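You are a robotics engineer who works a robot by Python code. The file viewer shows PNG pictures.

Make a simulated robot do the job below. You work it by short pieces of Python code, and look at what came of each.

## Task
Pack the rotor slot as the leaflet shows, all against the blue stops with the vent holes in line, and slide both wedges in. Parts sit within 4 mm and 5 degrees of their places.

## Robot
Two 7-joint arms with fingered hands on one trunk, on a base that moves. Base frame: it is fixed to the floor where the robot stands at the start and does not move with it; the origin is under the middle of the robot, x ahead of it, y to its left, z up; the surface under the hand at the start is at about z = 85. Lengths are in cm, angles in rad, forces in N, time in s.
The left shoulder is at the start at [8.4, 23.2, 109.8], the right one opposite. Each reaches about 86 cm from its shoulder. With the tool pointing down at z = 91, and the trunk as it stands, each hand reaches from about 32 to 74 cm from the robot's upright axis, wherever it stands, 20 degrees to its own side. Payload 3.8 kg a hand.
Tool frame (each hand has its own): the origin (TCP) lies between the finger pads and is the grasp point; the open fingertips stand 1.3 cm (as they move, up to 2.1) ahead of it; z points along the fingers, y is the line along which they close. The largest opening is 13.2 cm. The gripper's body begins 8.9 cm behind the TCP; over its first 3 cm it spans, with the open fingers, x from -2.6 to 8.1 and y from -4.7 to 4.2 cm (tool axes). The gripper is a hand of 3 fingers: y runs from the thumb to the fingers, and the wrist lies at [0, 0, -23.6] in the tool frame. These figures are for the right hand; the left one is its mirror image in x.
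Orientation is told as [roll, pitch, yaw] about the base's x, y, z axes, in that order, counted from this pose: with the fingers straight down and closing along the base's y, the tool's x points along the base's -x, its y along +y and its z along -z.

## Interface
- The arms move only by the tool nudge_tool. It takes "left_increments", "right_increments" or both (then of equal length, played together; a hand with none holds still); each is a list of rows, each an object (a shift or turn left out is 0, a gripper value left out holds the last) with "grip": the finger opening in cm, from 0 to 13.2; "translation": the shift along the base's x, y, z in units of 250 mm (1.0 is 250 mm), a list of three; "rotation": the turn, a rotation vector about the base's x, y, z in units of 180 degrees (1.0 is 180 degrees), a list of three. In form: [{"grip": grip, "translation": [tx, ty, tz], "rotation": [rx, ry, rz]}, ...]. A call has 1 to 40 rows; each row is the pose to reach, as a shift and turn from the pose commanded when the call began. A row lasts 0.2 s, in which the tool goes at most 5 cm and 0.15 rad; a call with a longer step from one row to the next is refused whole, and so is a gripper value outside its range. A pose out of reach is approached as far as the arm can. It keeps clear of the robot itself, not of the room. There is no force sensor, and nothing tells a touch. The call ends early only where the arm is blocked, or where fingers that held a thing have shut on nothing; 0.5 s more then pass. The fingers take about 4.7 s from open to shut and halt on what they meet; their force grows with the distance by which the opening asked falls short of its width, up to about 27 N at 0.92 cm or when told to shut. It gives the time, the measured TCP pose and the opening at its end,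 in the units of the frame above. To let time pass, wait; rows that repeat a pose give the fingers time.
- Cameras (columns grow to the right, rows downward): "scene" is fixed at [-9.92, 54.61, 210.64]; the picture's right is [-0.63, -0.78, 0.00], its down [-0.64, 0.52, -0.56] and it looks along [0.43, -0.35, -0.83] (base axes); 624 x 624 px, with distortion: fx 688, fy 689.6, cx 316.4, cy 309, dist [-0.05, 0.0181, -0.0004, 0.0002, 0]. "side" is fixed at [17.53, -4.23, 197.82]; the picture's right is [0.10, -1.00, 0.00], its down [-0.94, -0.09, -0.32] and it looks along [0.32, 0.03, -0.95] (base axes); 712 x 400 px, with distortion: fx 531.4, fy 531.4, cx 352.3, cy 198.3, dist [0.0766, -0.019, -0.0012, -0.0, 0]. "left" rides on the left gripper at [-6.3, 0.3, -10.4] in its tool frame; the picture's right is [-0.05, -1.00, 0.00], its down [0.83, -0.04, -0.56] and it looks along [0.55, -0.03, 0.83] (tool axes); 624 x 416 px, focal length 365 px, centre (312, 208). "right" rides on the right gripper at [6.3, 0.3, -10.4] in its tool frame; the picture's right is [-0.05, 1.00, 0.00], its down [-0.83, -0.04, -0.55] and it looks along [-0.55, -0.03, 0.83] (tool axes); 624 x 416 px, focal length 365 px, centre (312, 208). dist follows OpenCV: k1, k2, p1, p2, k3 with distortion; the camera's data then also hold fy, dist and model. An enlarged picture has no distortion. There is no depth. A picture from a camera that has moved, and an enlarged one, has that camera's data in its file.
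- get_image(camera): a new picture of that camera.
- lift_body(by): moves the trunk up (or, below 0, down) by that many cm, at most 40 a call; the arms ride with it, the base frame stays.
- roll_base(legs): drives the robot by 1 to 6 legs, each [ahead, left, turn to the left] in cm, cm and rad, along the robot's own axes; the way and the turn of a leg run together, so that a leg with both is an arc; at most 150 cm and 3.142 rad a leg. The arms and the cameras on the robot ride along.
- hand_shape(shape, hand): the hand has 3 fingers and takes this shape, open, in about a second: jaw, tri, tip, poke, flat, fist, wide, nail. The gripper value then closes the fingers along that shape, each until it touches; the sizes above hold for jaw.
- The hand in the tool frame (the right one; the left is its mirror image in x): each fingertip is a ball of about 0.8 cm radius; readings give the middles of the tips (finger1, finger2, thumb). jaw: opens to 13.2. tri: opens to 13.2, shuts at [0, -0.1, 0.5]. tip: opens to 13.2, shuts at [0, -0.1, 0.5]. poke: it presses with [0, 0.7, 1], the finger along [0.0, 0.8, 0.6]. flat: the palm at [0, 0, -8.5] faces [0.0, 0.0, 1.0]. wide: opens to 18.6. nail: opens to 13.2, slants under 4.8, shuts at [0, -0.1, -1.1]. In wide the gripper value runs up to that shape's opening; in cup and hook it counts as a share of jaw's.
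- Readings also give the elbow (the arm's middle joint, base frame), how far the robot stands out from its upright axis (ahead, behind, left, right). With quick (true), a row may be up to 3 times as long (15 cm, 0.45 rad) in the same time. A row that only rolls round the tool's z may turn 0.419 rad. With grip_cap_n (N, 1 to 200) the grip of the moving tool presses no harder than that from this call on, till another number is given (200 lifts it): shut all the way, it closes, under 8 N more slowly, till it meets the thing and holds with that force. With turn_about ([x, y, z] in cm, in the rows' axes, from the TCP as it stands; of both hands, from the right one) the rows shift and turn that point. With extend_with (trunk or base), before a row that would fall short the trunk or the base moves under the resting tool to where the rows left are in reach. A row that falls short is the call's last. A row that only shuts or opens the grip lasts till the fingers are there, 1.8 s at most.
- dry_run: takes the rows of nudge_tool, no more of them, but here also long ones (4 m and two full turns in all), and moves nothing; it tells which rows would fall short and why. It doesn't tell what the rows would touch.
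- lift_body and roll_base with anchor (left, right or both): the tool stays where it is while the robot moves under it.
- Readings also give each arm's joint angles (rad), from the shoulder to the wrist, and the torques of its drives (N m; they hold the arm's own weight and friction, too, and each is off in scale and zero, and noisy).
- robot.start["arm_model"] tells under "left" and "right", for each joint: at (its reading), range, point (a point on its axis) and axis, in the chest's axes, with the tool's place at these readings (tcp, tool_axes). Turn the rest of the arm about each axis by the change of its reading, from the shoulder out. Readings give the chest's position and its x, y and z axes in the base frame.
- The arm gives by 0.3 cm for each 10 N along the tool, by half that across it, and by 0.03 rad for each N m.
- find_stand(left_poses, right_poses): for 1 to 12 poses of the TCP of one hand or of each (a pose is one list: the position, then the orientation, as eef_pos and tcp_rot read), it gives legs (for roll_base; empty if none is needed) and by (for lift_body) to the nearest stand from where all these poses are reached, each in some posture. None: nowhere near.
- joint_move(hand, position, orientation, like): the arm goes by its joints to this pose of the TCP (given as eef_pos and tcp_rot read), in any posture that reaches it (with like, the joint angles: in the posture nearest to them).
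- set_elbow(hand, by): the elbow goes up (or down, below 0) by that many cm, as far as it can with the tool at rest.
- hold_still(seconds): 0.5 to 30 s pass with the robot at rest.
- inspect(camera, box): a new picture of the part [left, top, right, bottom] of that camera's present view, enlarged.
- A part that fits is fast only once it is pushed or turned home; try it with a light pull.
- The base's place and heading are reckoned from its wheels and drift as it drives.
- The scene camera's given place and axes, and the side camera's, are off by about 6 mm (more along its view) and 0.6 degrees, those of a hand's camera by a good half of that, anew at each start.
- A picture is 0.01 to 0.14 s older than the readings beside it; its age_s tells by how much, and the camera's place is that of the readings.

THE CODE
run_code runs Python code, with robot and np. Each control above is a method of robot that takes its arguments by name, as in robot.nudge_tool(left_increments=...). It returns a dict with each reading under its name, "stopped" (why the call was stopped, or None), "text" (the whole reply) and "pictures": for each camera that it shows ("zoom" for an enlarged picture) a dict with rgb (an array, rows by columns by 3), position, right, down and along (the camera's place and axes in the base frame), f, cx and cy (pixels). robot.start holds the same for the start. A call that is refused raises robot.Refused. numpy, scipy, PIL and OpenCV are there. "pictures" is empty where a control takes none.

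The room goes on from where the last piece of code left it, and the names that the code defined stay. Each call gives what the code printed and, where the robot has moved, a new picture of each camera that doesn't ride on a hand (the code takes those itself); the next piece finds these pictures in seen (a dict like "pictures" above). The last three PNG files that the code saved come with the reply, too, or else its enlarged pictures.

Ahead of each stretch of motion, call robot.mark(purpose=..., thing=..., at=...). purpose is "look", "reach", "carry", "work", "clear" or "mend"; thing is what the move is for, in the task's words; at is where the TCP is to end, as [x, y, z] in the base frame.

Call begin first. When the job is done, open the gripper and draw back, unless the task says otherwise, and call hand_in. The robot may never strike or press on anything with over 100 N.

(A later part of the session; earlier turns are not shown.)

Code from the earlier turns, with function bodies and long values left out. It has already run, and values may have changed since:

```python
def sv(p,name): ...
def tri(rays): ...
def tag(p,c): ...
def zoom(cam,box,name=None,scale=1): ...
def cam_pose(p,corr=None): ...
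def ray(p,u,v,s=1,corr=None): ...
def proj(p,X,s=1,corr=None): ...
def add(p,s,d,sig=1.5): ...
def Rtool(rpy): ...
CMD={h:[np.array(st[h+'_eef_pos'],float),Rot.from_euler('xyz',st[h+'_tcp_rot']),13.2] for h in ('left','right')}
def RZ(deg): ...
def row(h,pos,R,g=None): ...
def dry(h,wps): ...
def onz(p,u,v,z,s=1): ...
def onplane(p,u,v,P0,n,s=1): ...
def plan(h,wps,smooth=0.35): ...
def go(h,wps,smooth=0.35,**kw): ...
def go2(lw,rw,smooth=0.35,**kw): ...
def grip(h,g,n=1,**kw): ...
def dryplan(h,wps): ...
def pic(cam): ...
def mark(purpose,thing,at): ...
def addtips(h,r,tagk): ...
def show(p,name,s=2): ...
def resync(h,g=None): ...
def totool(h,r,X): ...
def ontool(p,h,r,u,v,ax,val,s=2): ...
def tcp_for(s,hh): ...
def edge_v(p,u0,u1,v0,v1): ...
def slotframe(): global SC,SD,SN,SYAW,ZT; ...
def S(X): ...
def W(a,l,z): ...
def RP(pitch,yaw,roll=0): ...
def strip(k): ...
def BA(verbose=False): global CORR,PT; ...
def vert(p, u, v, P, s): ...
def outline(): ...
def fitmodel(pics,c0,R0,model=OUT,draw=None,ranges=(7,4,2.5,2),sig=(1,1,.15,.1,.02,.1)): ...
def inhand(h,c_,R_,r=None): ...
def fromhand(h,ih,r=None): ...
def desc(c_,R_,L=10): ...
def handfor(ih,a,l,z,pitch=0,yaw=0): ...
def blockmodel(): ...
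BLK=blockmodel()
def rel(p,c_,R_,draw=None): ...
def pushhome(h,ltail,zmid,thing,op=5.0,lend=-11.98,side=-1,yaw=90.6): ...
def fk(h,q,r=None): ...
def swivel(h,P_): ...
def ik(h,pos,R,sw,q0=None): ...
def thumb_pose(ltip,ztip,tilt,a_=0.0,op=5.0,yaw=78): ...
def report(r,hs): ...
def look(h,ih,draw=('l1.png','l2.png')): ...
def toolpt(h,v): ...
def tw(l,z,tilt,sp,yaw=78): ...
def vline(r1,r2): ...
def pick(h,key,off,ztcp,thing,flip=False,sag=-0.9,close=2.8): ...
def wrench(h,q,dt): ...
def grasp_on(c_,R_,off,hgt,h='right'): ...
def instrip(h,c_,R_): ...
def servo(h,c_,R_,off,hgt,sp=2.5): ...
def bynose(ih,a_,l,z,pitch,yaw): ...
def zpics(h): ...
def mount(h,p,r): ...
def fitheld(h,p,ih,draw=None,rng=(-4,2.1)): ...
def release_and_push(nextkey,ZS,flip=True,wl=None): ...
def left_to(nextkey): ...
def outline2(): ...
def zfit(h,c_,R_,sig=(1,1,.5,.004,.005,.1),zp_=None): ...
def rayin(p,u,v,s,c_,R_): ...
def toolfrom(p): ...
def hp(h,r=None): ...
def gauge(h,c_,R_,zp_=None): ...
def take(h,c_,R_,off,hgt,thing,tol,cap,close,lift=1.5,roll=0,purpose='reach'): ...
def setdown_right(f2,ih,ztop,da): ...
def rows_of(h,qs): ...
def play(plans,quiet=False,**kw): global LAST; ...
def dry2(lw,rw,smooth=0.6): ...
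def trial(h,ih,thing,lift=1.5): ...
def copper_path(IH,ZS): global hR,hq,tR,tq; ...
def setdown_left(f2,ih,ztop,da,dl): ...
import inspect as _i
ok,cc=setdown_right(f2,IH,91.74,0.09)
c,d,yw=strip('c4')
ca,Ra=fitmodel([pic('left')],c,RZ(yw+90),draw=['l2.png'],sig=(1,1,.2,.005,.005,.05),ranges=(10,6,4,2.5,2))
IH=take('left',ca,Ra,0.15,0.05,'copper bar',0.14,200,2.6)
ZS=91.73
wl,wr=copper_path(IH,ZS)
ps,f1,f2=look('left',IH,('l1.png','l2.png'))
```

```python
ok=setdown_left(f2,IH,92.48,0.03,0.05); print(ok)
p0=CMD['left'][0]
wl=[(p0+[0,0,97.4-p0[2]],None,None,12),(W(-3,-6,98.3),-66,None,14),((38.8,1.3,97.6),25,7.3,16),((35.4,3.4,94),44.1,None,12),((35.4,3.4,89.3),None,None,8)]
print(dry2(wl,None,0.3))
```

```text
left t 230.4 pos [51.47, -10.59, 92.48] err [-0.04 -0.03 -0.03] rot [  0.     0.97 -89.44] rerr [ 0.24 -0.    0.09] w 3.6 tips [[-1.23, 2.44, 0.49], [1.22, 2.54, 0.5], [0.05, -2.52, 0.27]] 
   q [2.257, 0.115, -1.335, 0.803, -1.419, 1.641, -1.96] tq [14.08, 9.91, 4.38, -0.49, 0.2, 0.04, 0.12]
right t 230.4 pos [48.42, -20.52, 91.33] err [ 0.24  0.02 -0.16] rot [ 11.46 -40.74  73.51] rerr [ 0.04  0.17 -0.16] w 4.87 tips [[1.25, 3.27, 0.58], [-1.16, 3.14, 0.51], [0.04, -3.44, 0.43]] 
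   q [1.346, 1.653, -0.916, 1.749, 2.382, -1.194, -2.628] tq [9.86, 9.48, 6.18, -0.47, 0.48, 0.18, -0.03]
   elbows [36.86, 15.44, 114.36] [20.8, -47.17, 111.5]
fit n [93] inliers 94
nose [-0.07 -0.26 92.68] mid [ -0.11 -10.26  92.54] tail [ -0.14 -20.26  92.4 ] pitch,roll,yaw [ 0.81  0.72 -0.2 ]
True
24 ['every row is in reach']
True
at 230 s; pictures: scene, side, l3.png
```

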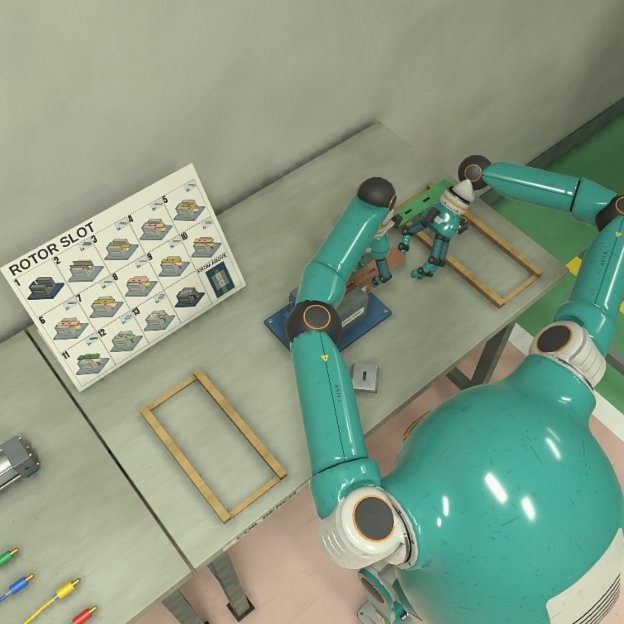

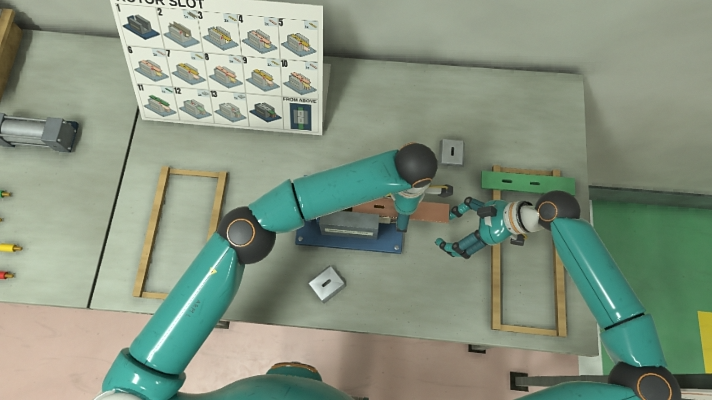

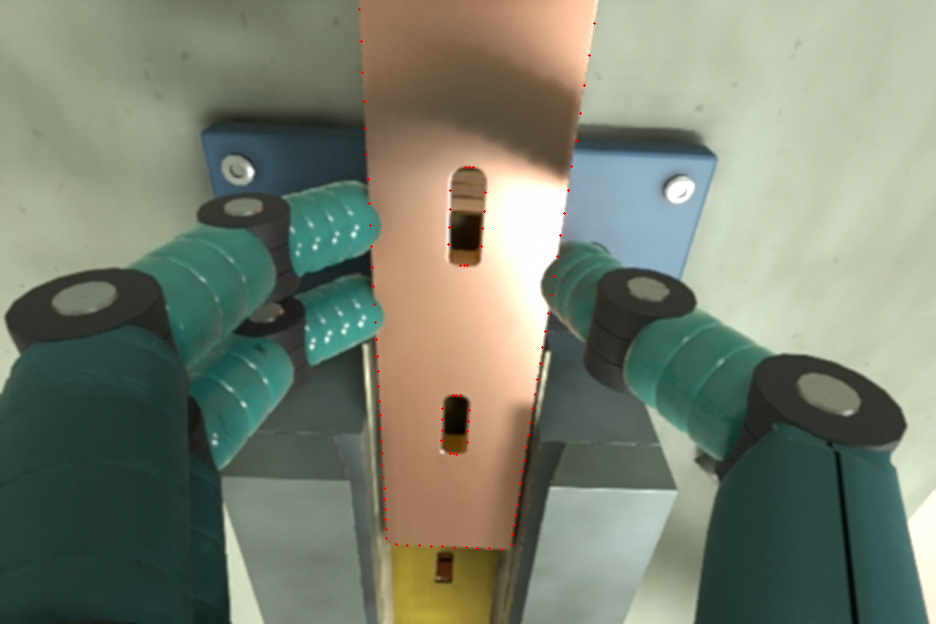

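```python
release_and_push(None,ZS,wl=wl)
show(pic('left'),'l3.png',1.5)
```

```text
24 ['every row is in reach']
left t 236.9 pos [35.31, 3.42, 89.3] err [-0.09  0.02  0.  ] rot [-0.29  0.23 43.89] rerr [-0.37 -0.03 -0.21] w 7.23 tips [[-1.15, 4.36, 0.44], [1.16, 4.41, 0.46], [-0.01, -4.48, 0.35]] 
   q [2.313, 0.684, -1.545, 2.04, -1.316, 1.299, 0.991] tq [10.53, 6.15, 4.58, -1.51, 0.06, 0.01, 0.05]
right t 236.9 pos [48.01, -11.65, 92.86] err [-0.05 -0.07  0.08] rot [  3.15 -14.9   77.29] rerr [ 0.22 -0.28 -0.33] w 4.99 tips [[1.25, 3.27, 0.58], [-1.16, 3.14, 0.51], [0.04, -3.44, 0.43]] 
   q [1.763, 1.354, -1.047, 1.937, 1.855, -1.449, -1.915] tq [12.38, 3.45, 6.13, -0.04, 0.62, 0.79, -0.17]
   elbows [38.84, 32.46, 120.0] [30.11, -41.45, 112.01]
[ -0.27 -12.06  92.29]
at 237 s; pictures: scene, side, l1.png, l2.png, l3.png
```

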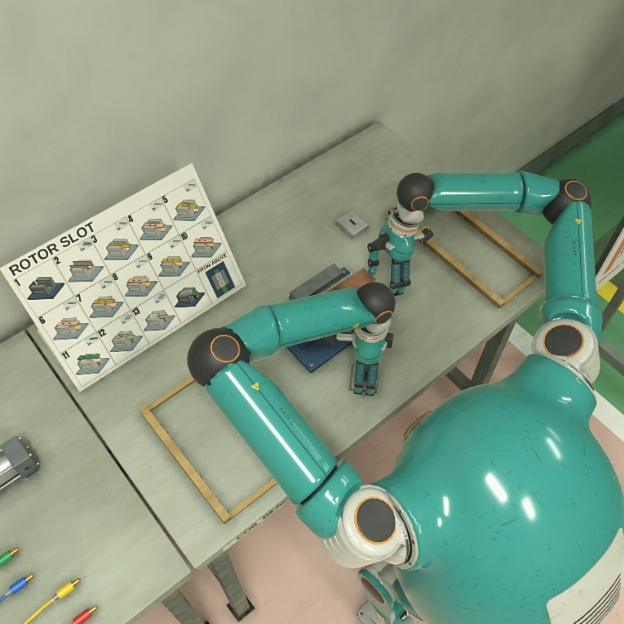

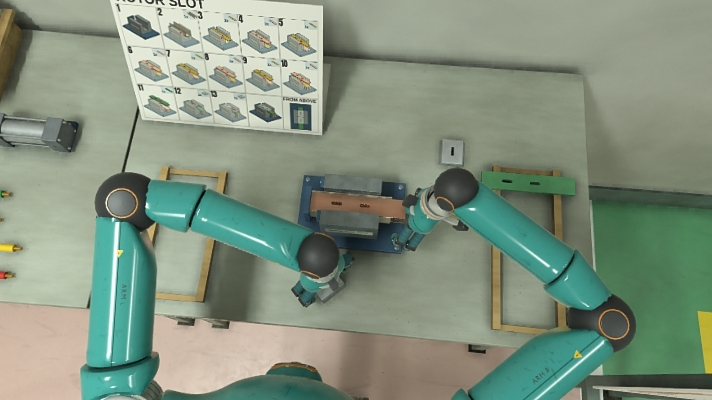

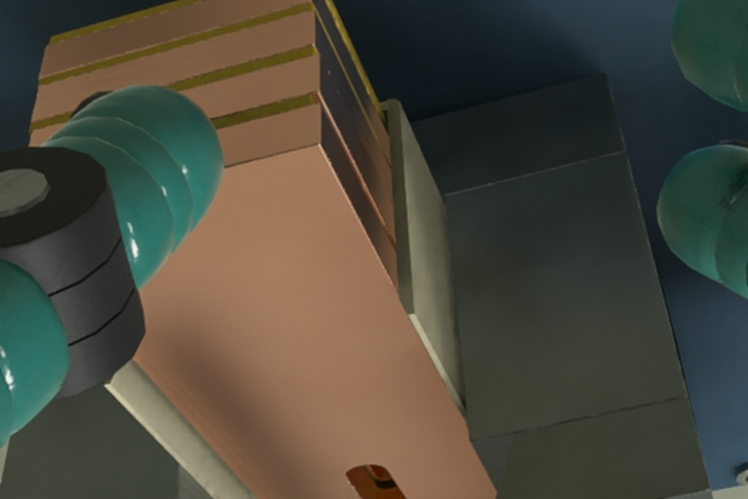

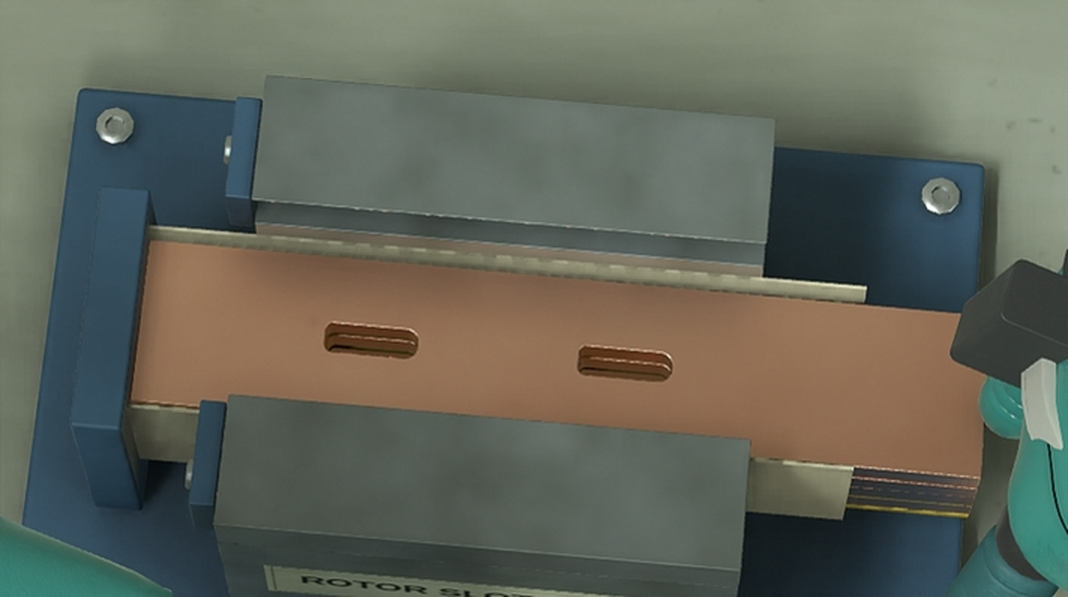

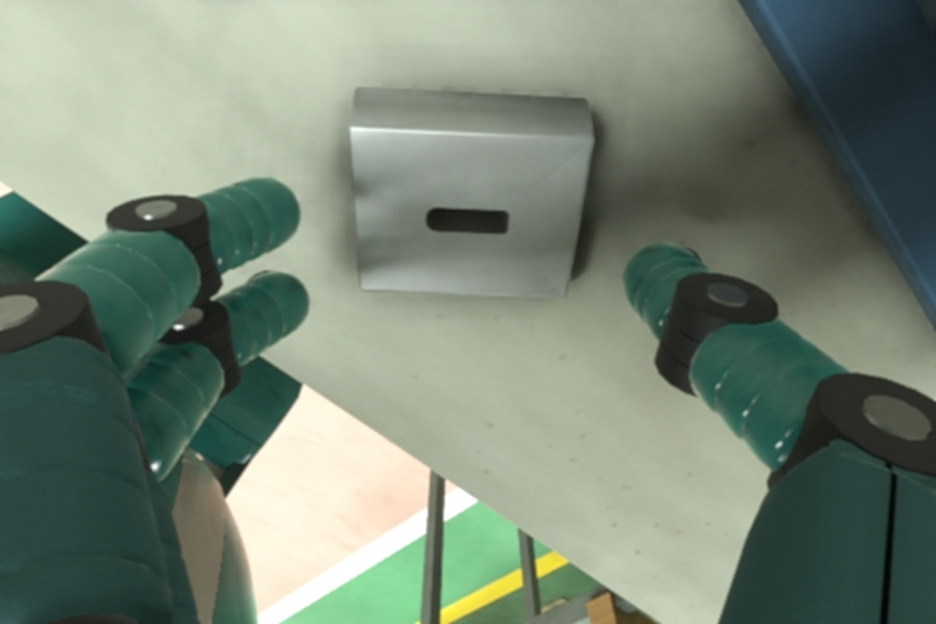

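```python
c,d,yw=strip('g'); print(c,d,yw)
print(np.array(robot.start['arm_model']['right']['range']))
Rm=RZ(yw-90); gq,gR=grasp_on(c,Rm,1.2,0.05,'right'); print(gq,gR.as_euler('xyz',degrees=True))
wr=[(W(-3.4,-15,93.6),RP(9,81),None,10),((gq[0]-0.5,gq[1]+1,92.8),yw,None,18),((gq[0],gq[1],89.9),None,None,8)]
print(dry2(None,wr+[(gq,None,None,4)],0.5))
```

```text
[ 61.94 -38.04  87.42] [-0.01  1.    0.  ] 90.60347761080514
[[-1.15  2.97]
 [-0.4   2.57]
 [-2.57  2.57]
 [ 0.03  2.51]
 [-2.86  2.86]
 [-2.01  2.01]
 [-3.    3.  ]]
[ 61.95 -39.24  87.47] [ 0.   0.  90.6]
17 ['right hand would fall short: row 12, 13, 14, 15, 16, 17 (row 12: joint 7 at its end (1 is at the shoulder); short by 0.5 cm and 0.0 rad; another posture of the arm reaches the last pose; with extend_with the robot looks for a place from which the rows are in reach)']
False
at 237 s; pictures: scene, side
```

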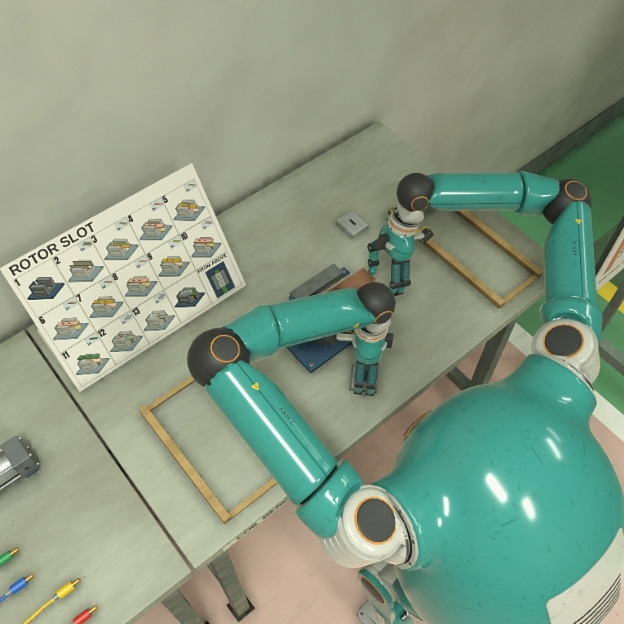

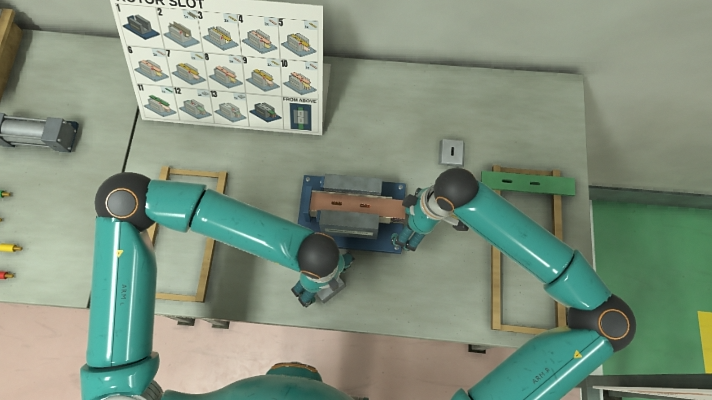

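```python
def grasp_on(c_,R_,off,hgt,h='right'): return c_+R_.apply([0,-off,hgt]),R_*RZ(-90)
def gauge(h,c_,R_,zp_=None):
    zp_=zp_ or zpics(h); c_,R_=zfit(h,c_,R_,(1,1,.5,.03,.03,.1),zp_); p,R=toolfrom(zp_[0])
    t=R_.inv().apply(p-c_); a_=(R_.inv()*R*RZ(90)).as_rotvec(degrees=True); print('GAUGE tcp',t,'pitch,roll,yaw',a_)
    return c_,R_,t,a_
gq,gR=grasp_on(c,Rm,1.2,0.05,'right')
wr=[(W(-3.4,-15,93.8),RP(9,72),None,10),((56,-27,94.5),0,None,16),((gq[0],gq[1]+0.5,92.4),yw-180,None,14),((gq[0],gq[1],89.9),None,None,8)]
assert dry2(None,wr+[(gq,None,None,4),(W(0,-25,96.5),None,None,10),(W(0,-10.8,93.2),None,None,10),(W(3.4,-11.8,93.2),None,None,10)],0.5)
mark('reach','green strip',gq)
r=go('right',wr,smooth=0.5)
ca,Ra=fitmodel([pic('right')],c+[0.12,0.05,0.05],Rm,draw=['l1.png'],sig=(1,1,.2,.005,.005,.05),ranges=(10,6,4,2.5,2)); print(ca,Ra.as_euler('xyz',degrees=True))
cg,Rg,t,a_=gauge('right',ca,Ra); print(cg)
```

```text
49 ['every row is in reach']
right t 242.6 pos [62.06, -39.24, 90.02] err [0.11 0.   0.12] rot [  0.17   0.   -89.5 ] rerr [ 0.   -0.17 -0.1 ] w 4.81 tips [[1.25, 3.27, 0.58], [-1.16, 3.14, 0.51], [0.02, -3.41, 0.48]] 
   q [1.836, 1.274, -1.276, 0.953, 1.674, -1.611, 0.094] tq [14.66, 6.79, 4.82, -0.46, 0.05, 0.06, -0.07]
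   elbows [38.84, 32.46, 120.0] [32.19, -39.48, 111.93]
fit n [86] inliers 87
[ 61.95 -38.05  87.53] [ 0.11 -0.11  0.8 ]
fit n [64, 98, 38] inliers 205
GAUGE tcp [-0.02 -1.23  2.3 ] pitch,roll,yaw [-0.08  0.04 -0.15]
[ 61.94 -38.06  87.49]
at 243 s; pictures: scene, side, l1.png
```

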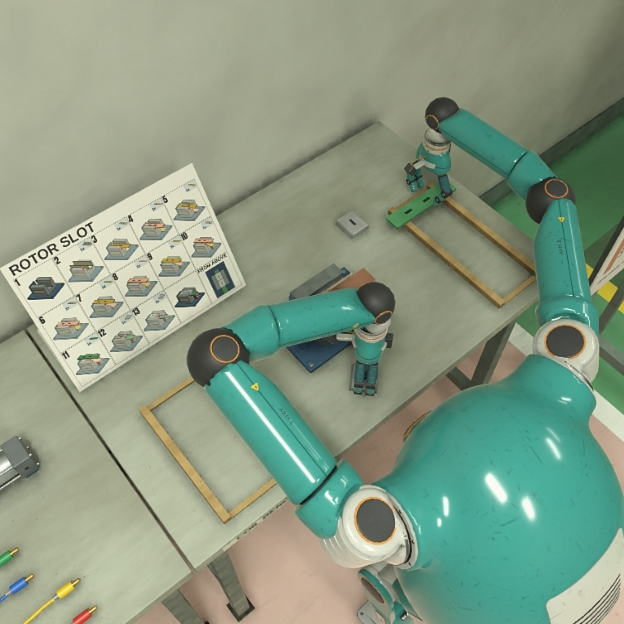

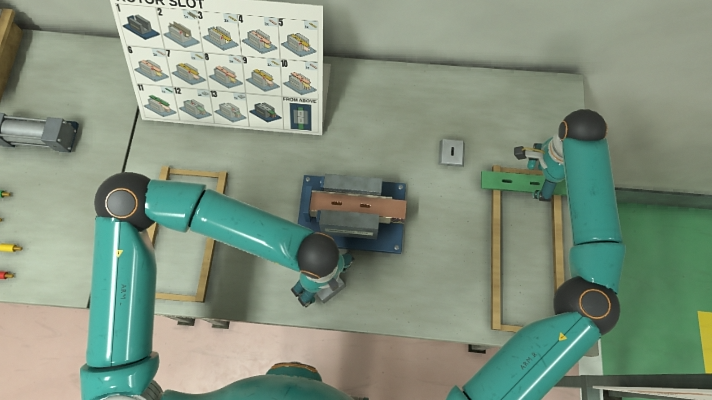

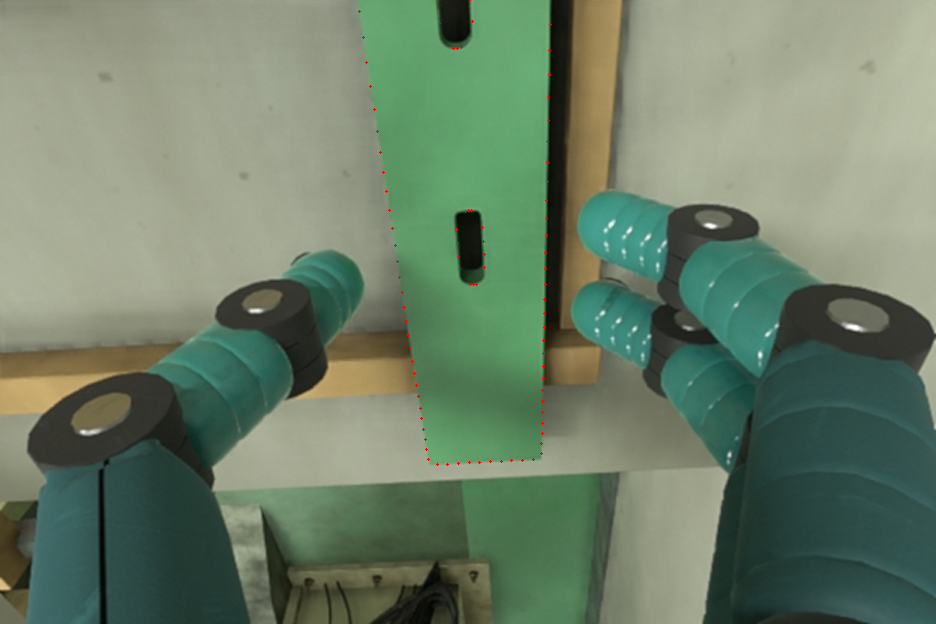

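```python
IH=take('right',ca,RZ(0.7),1.2,0.07,'green strip',0.1,200,2.6,roll=0.3)
```

```text
right t 243.9 pos [61.97, -39.19, 87.54] err [ 0.01  0.06 -0.06] rot [ -0.17  -0.11 -89.5 ] rerr [-0.11 -0.13 -0.2 ] w 4.73 tips [[1.25, 3.27, 0.58], [-1.16, 3.14, 0.51], [0.02, -3.32, 0.54]] 
   q [1.792, 1.262, -1.272, 0.953, 1.67, -1.574, 0.096] tq [14.64, 6.45, 4.67, -0.88, -0.02, -0.02, -0.07]
   elbows [39.27, 32.3, 120.09] [32.05, -39.15, 111.17]
fit n [89] inliers 77
fit n [52, 85, 64] inliers 197
GAUGE tcp [ 0.02 -1.19 -0.12] pitch,roll,yaw [-0.1   5.26 -0.13]
fit n [85] inliers 85
fit n [53, 85, 68] inliers 210
GAUGE tcp [-0.   -1.17  0.04] pitch,roll,yaw [-0.1   0.2  -0.11]
right t 245.5 pos [61.97, -39.2, 87.55] err [ 0.04  0.06 -0.2 ] rot [ -0.17  -0.11 -89.5 ] rerr [-0.11 -0.13 -0.2 ] w 3.55 tips [[1.23, 2.67, 0.49], [-1.19, 2.58, 0.45], [-0.07, -2.49, 0.25]] 
   q [1.794, 1.262, -1.272, 0.953, 1.669, -1.574, 0.096] tq [14.64, 7.31, 4.77, -0.81, 0.06, 0.01, -0.05]
   elbows [39.27, 32.3, 120.09] [32.07, -39.4, 111.03]
fit n [80] inliers 76
fit n [53, 59, 68] inliers 184
GAUGE tcp [-0.08 -1.18  0.  ] pitch,roll,yaw [-0.09 -0.73 -0.27]
F [-0.17  0.07  0.88 -0.08  0.11  0.01]
right t 246.9 pos [62.05, -39.18, 89.27] err [0.12 0.08 0.02] rot [ -0.17  -0.11 -89.5 ] rerr [-0.11 -0.13 -0.2 ] w 3.55 tips [[1.23, 2.67, 0.49], [-1.19, 2.58, 0.45], [-0.07, -2.49, 0.25]] 
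   q [1.843, 1.272, -1.311, 0.949, 1.693, -1.593, 0.091] tq [15.7, 6.15, 5.25, -0.48, 0.03, -0.18, 0.02]
   elbows [39.27, 32.3, 120.09] [32.06, -39.25, 111.76]
fit n [79] inliers 82
fit n [53, 57, 65] inliers 181
GAUGE tcp [-0.07 -1.18  0.01] pitch,roll,yaw [ 0.66 -0.77 -0.24]
at 247 s; pictures: scene, side, l3.png, l1.png
```

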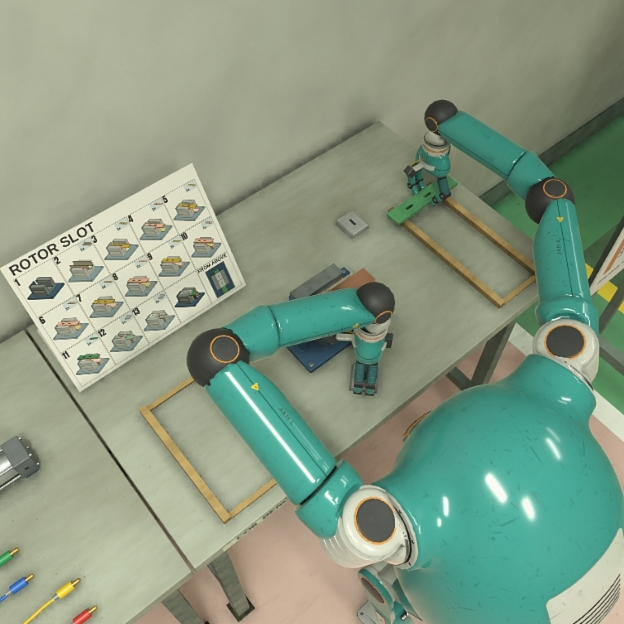

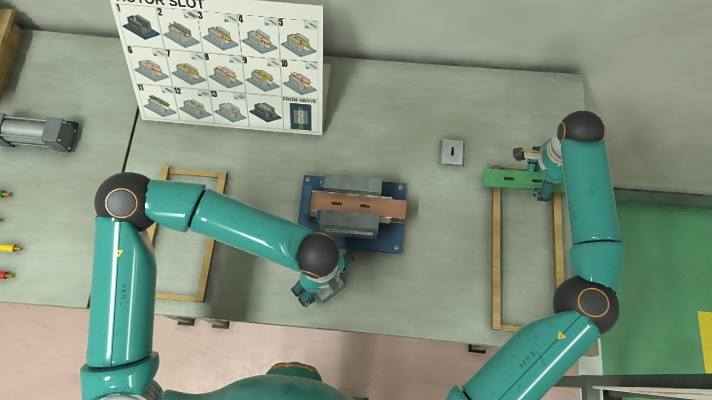

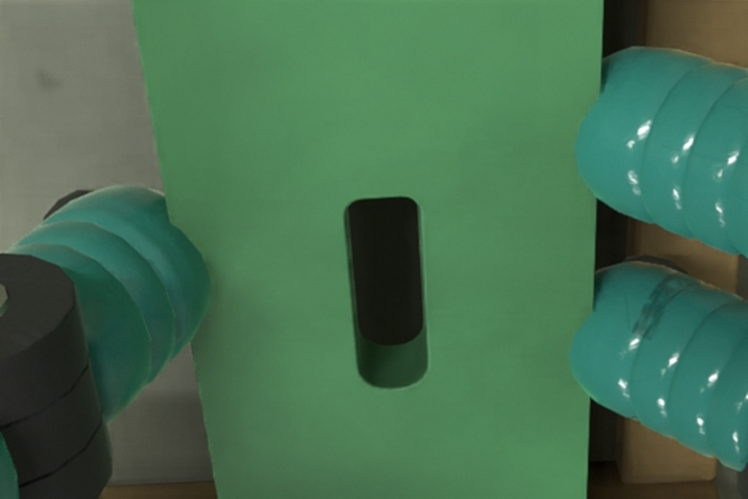

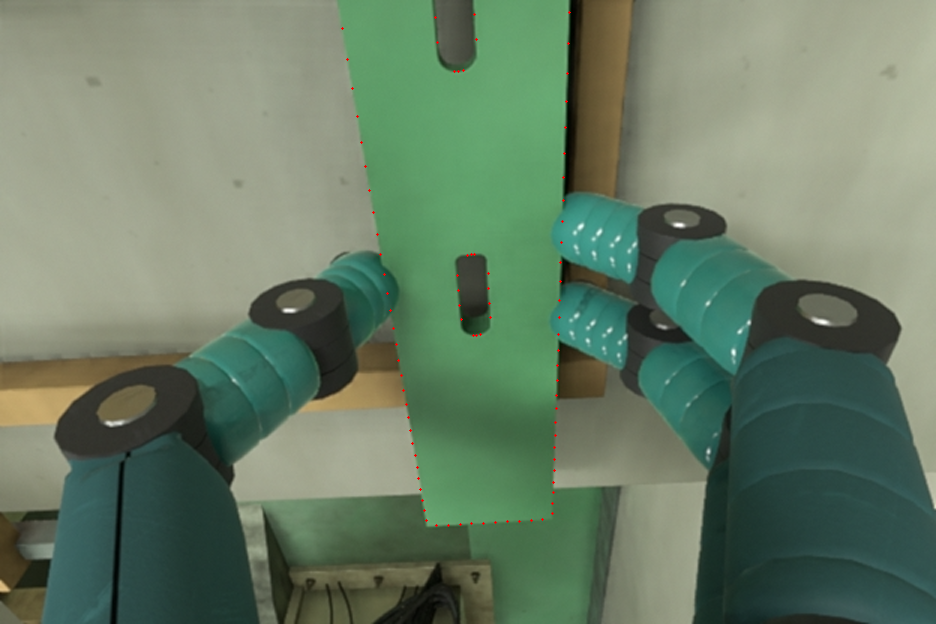

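```python
hq,hR=handfor(IH,-0.08,-9.6,95.85,0.0); print(S(hq),hR.as_euler('xyz',degrees=True))
p0=CMD['right'][0]
wr=[(p0+[-0.4,0.6,1.8],None,None,6),(W(0.6,-21,96.6),hR,None,12),(hq+[0,-1,0.7],None,None,12),(hq,None,None,4)]
assert dry2(None,wr,0.7)
mark('carry','green strip',W(0,-10.8,93.3))
r=go('right',wr,smooth=0.7)
p=pic('right'); cc,Rc=fitheld('right',p,IH,'l1.png'); desc(cc,Rc)
pz=zoom('right',[170,0,430,173],'l2.png',1.6)
ps_=zoom('side',[310,165,460,249],'l3.png',1.5)
```

```text
[ -0.15 -10.78  95.86] [ -0.     0.66 -89.5 ]
20 ['every row is in reach']
right t 251.3 pos [51.3, -10.8, 95.87] err [-0.12  0.16  0.01] rot [ -0.06   0.34 -89.5 ] rerr [-0.32  0.05  0.01] w 3.55 tips [[1.23, 2.67, 0.49], [-1.19, 2.58, 0.45], [-0.07, -2.49, 0.25]] 
   q [2.035, 1.161, -1.248, 1.745, 1.798, -1.667, 1.052] tq [14.74, 3.62, 6.42, -0.94, 0.08, -0.05, 0.01]
   elbows [39.07, 32.11, 120.2] [34.49, -35.39, 115.82]
fit n [75] inliers 80
nose [-0.21  0.49 95.5 ] mid [-0.19 -9.51 95.54] tail [ -0.17 -19.51  95.57] pitch,roll,yaw [-0.2   0.72  0.11]
at 251 s; pictures: scene, side, l1.png, l2.png, l3.png
```

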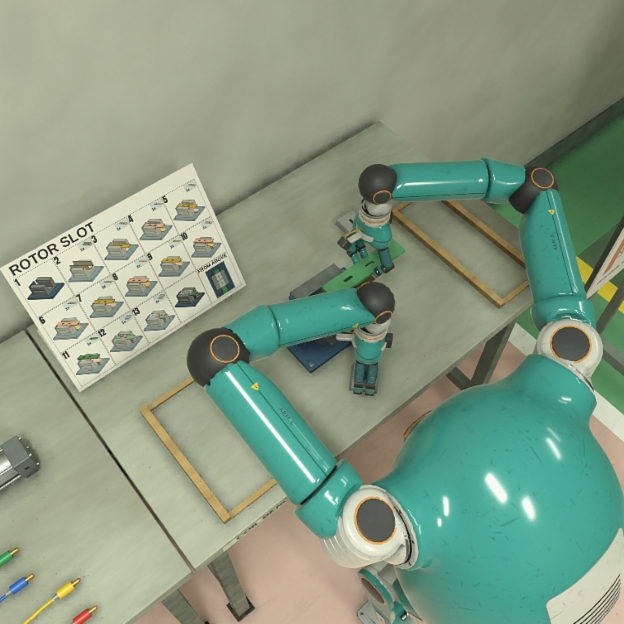

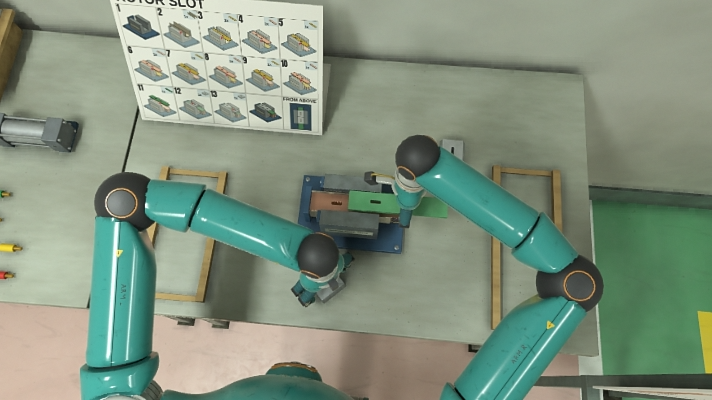

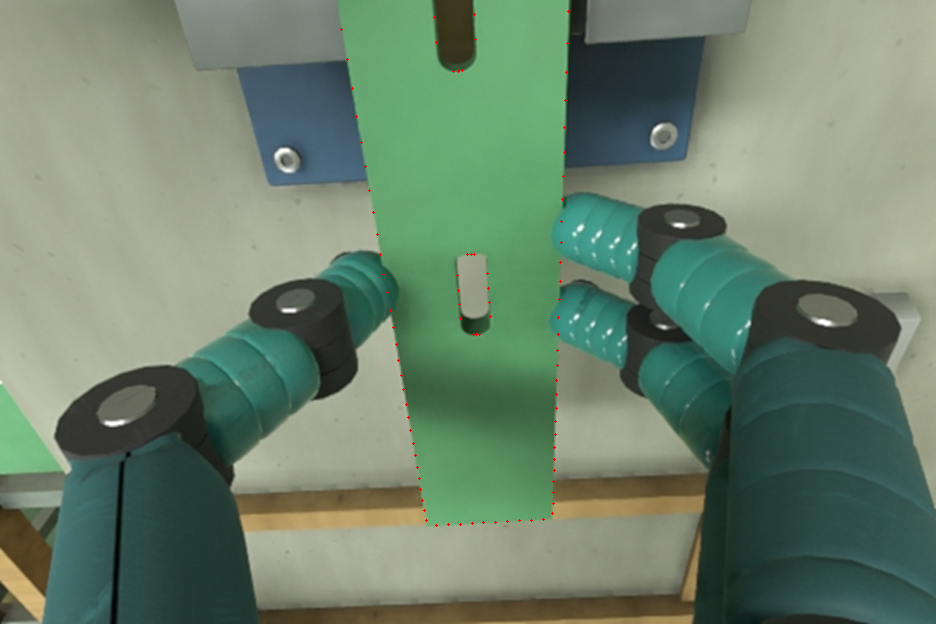

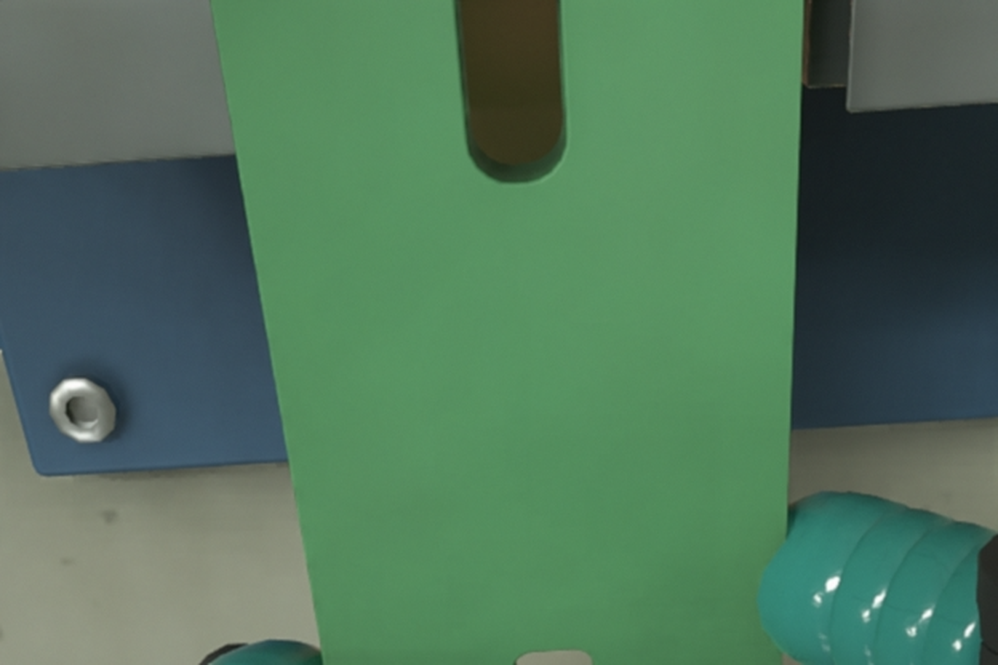

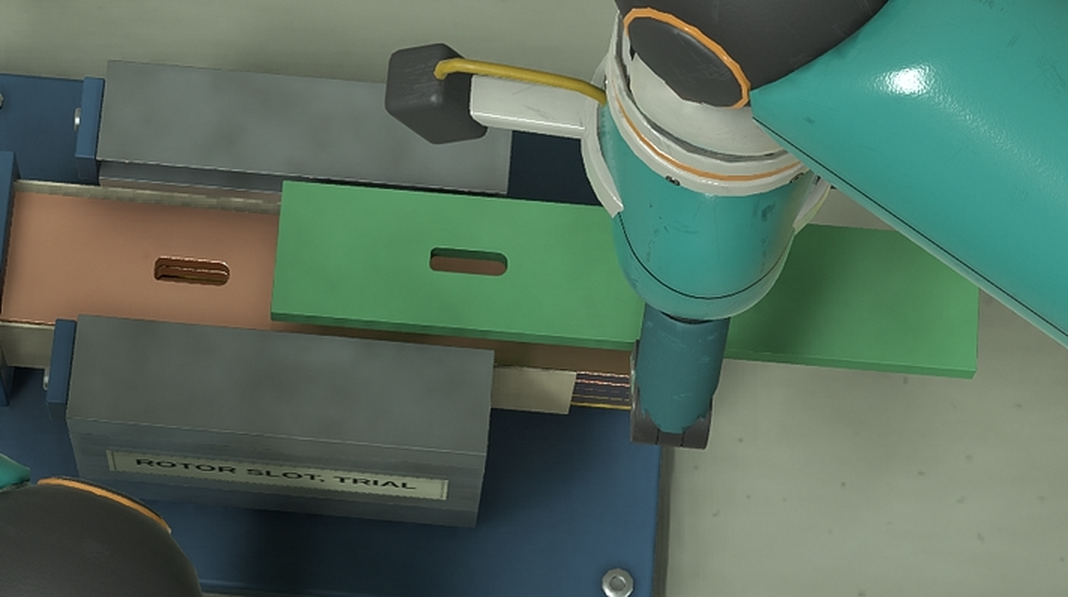

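```python
print(np.unique(np.round(BLK[0][BLK[1][:,0]!=0][:,[0,2]],2),axis=0),SC)
cr,Rr=rel(p,cc,Rc,'l1.png'); desc(cr,Rr)
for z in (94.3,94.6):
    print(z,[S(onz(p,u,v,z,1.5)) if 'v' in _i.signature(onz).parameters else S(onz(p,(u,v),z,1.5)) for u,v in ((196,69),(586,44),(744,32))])
cs,Rs_=fitmodel([ps_],cr,Rr,draw=['l2.png'],sig=(1,1,.05,.002,.005,.05),ranges=(10,6,4,2.5)); cs2,Rs2=rel(ps_,cs,Rs_); desc(cs2,Rs2)
```

```text
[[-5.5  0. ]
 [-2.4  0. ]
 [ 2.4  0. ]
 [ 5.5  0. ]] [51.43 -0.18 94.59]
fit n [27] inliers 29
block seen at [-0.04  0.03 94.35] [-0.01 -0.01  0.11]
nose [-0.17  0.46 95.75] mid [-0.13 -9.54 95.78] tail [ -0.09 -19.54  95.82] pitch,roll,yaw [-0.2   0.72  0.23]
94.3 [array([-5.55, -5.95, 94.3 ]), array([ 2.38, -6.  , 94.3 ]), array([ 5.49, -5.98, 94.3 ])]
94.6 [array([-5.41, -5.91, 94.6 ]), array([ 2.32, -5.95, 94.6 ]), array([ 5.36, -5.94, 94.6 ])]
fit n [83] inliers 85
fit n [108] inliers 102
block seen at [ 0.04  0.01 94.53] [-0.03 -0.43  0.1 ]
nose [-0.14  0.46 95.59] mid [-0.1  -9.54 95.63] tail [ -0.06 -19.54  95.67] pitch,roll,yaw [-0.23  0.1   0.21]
at 251 s; pictures: l1.png, l2.png
```

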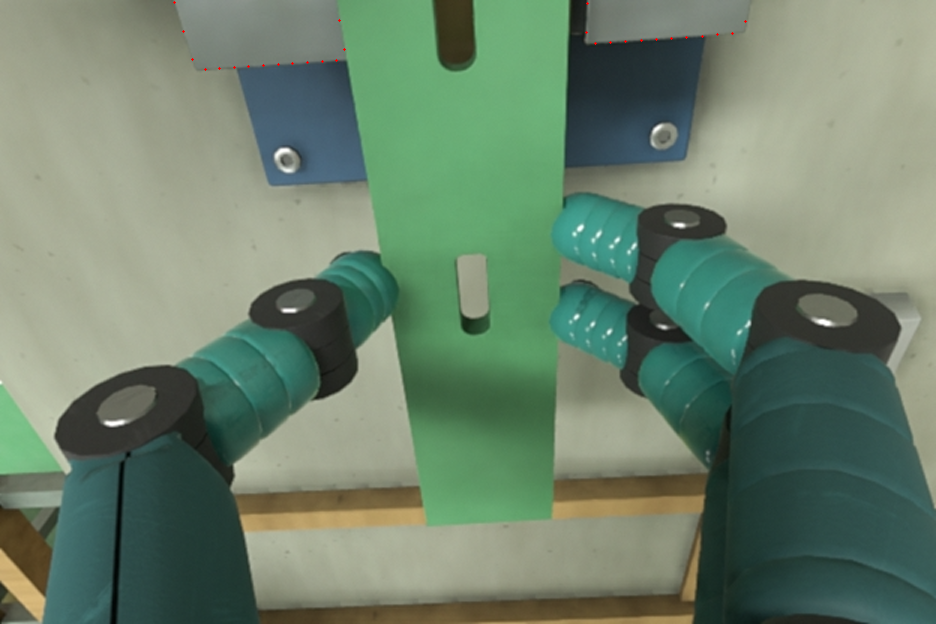

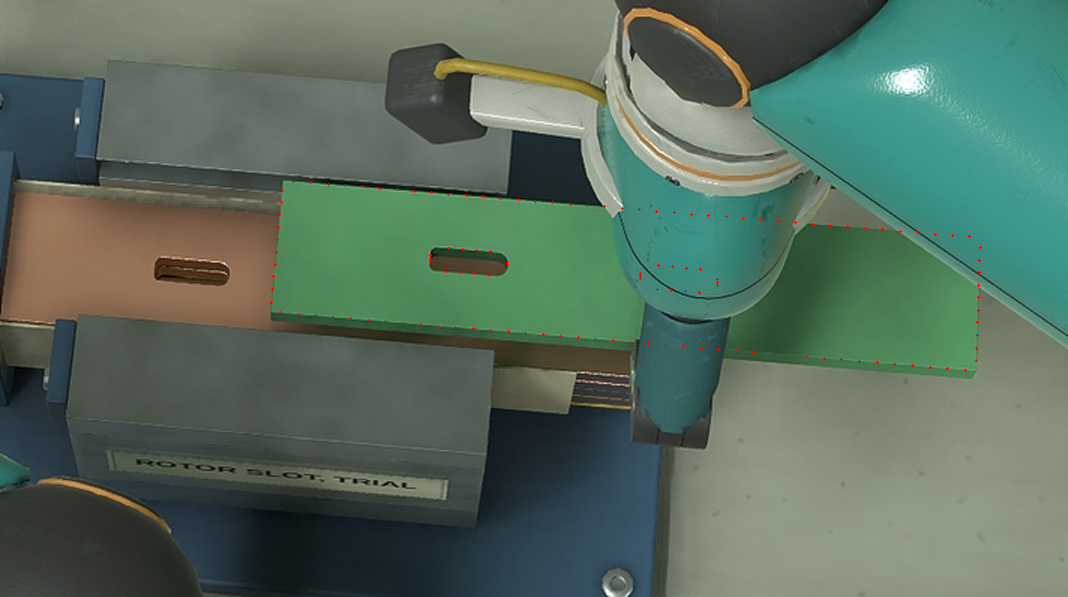

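```python
p0=CMD['right'][0]; R0=RZ(-0.15)*CMD['right'][1]
r=go('right',[(p0+[0.13,0,-0.35],R0,None,2),(p0+[0.12,0,-2.1],None,None,3),(p0+[0.11,0,-2.52],None,None,2)],smooth=0.35)
p=pic('right'); cc,Rc=fitheld('right',p,IH,'l1.png'); desc(cc,Rc); cr,Rr=rel(p,cc,Rc); desc(cr,Rr)
pz=zoom('right',[170,0,430,173],'l2.png',1.6)
ps_=zoom('side',[310,165,460,249],'l3.png',1.5)
```

```text
right t 253.0 pos [51.67, -10.94, 93.35] err [0.14 0.02 0.01] rot [ -0.06   0.34 -89.5 ] rerr [-0.32  0.05  0.16] w 3.55 tips [[1.23, 2.67, 0.49], [-1.19, 2.58, 0.45], [-0.07, -2.49, 0.25]] 
   q [1.99, 1.155, -1.26, 1.759, 1.759, -1.625, 1.056] tq [14.64, 3.66, 6.4, -1.43, 0.04, 0.0, -0.05]
   elbows [39.07, 32.11, 120.2] [34.62, -35.59, 114.62]
fit n [77] inliers 80
nose [ 0.06  0.57 93.11] mid [ 0.08 -9.43 93.17] tail [  0.1  -19.43  93.23] pitch,roll,yaw [-0.35  0.88  0.11]
fit n [30] inliers 32
block seen at [ 0.06  0.09 94.52] [-0.02 -0.06  0.04]
nose [ 0.    0.48 93.18] mid [ 0.03 -9.52 93.24] tail [  0.06 -19.52  93.3 ] pitch,roll,yaw [-0.37  0.82  0.16]
at 253 s; pictures: scene, side, l1.png, l2.png, l3.png
```

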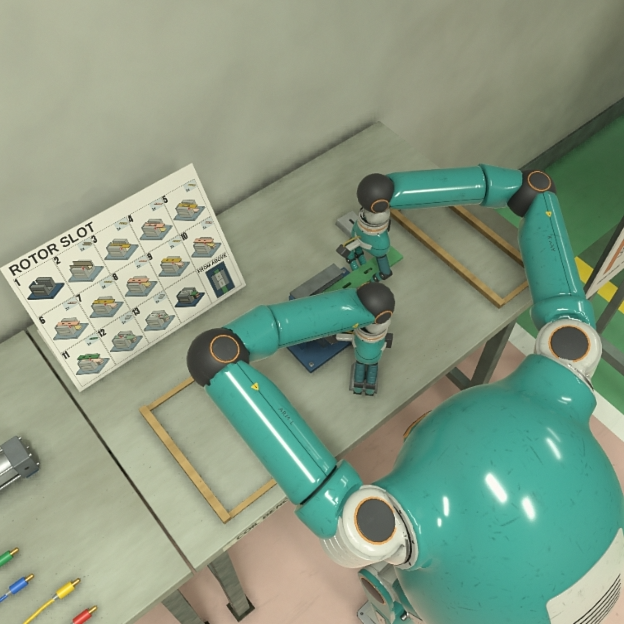

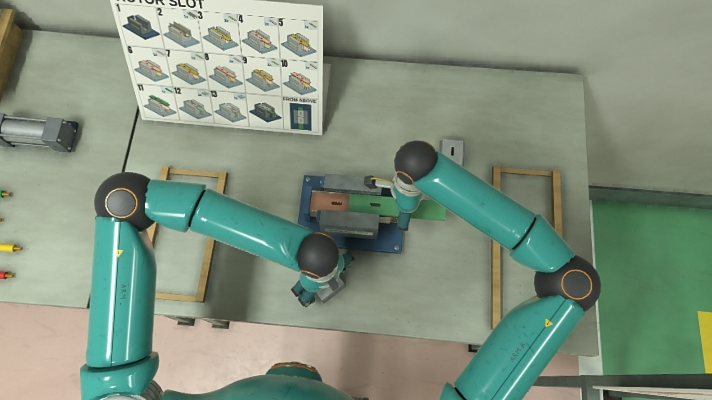

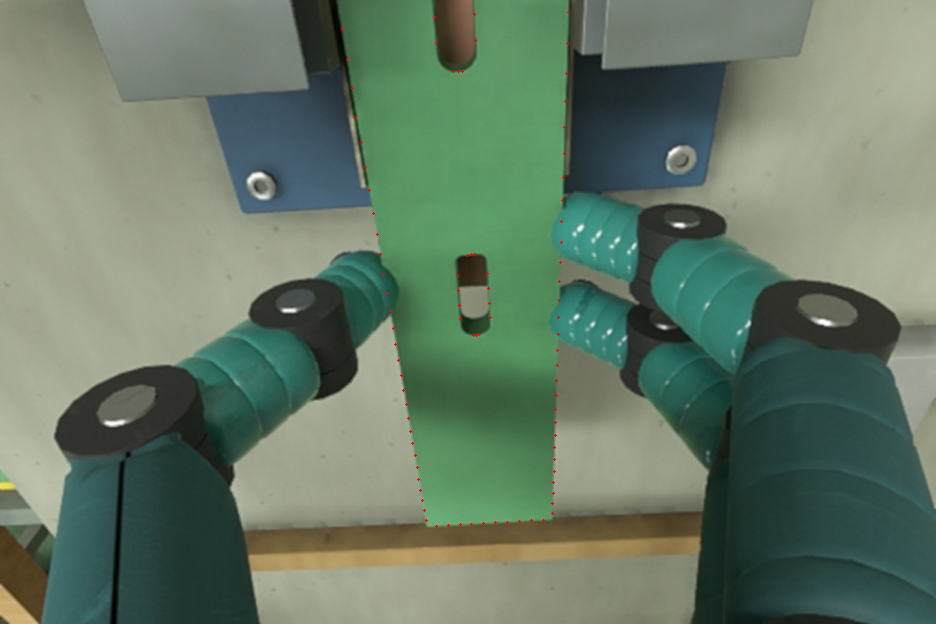

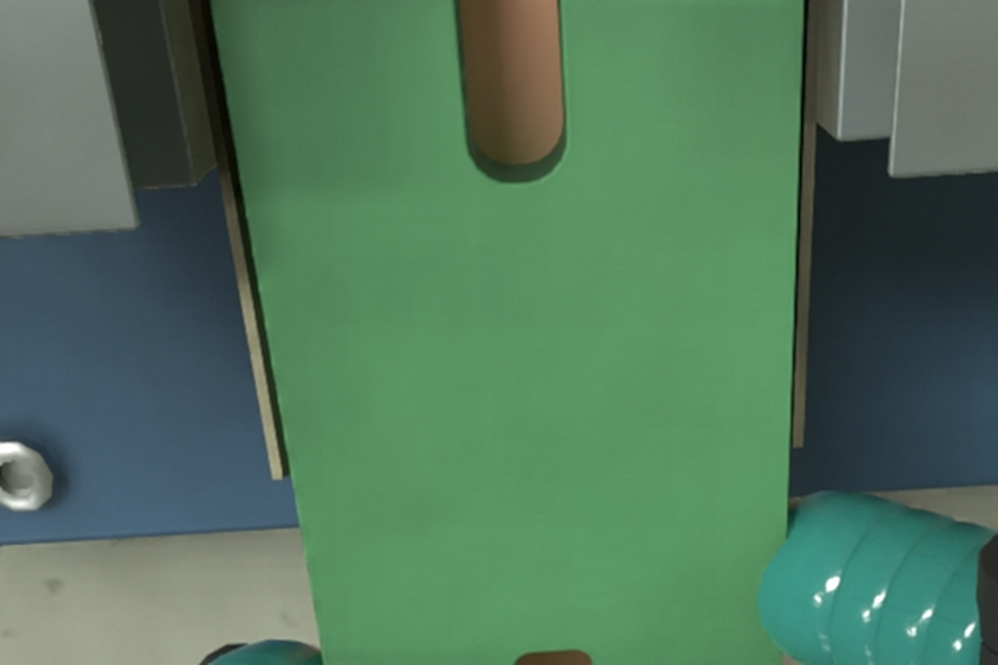

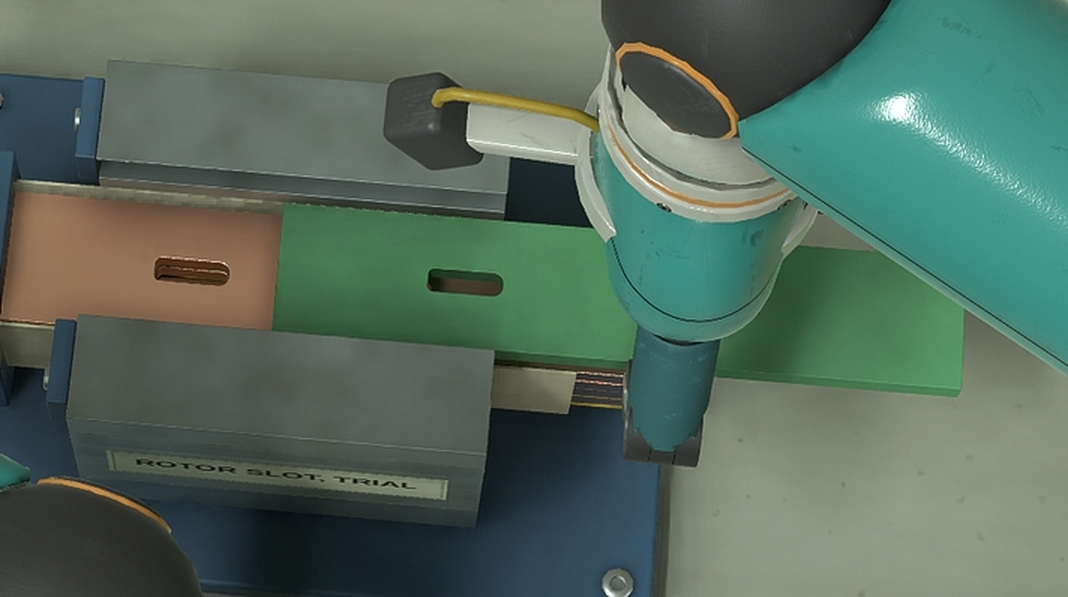

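```python
r=pushhome('right',-19.5,92.95,'green strip',side=+1,yaw=-89.4,lend=-11.95)
zoom('right',[170,140,410,300],'l1.png',1.2); zoom('side',[295,165,415,232],'l2.png',1.5); show(pic('right'),'l3.png',1.5)
```

```text
right t 258.0 pos [55.0, -12.21, 93.22] err [ 0.01 -0.13 -0.03] rot [ -0.11  -0.4  -89.15] rerr [-0.4   0.11  0.25] w 4.96 tips [[1.27, 3.33, 0.61], [-1.14, 3.34, 0.43], [-0.06, -3.39, 0.44]] 
   q [1.991, 1.112, -1.278, 1.604, 1.731, -1.641, 0.937] tq [15.72, 1.91, 6.75, -0.33, 0.66, 0.86, 0.09]
   elbows [39.07, 32.11, 120.2] [35.37, -34.39, 114.34]
[  3.41 -12.08  93.22]
at 258 s; pictures: scene, side, l1.png, l2.png, l3.png
```

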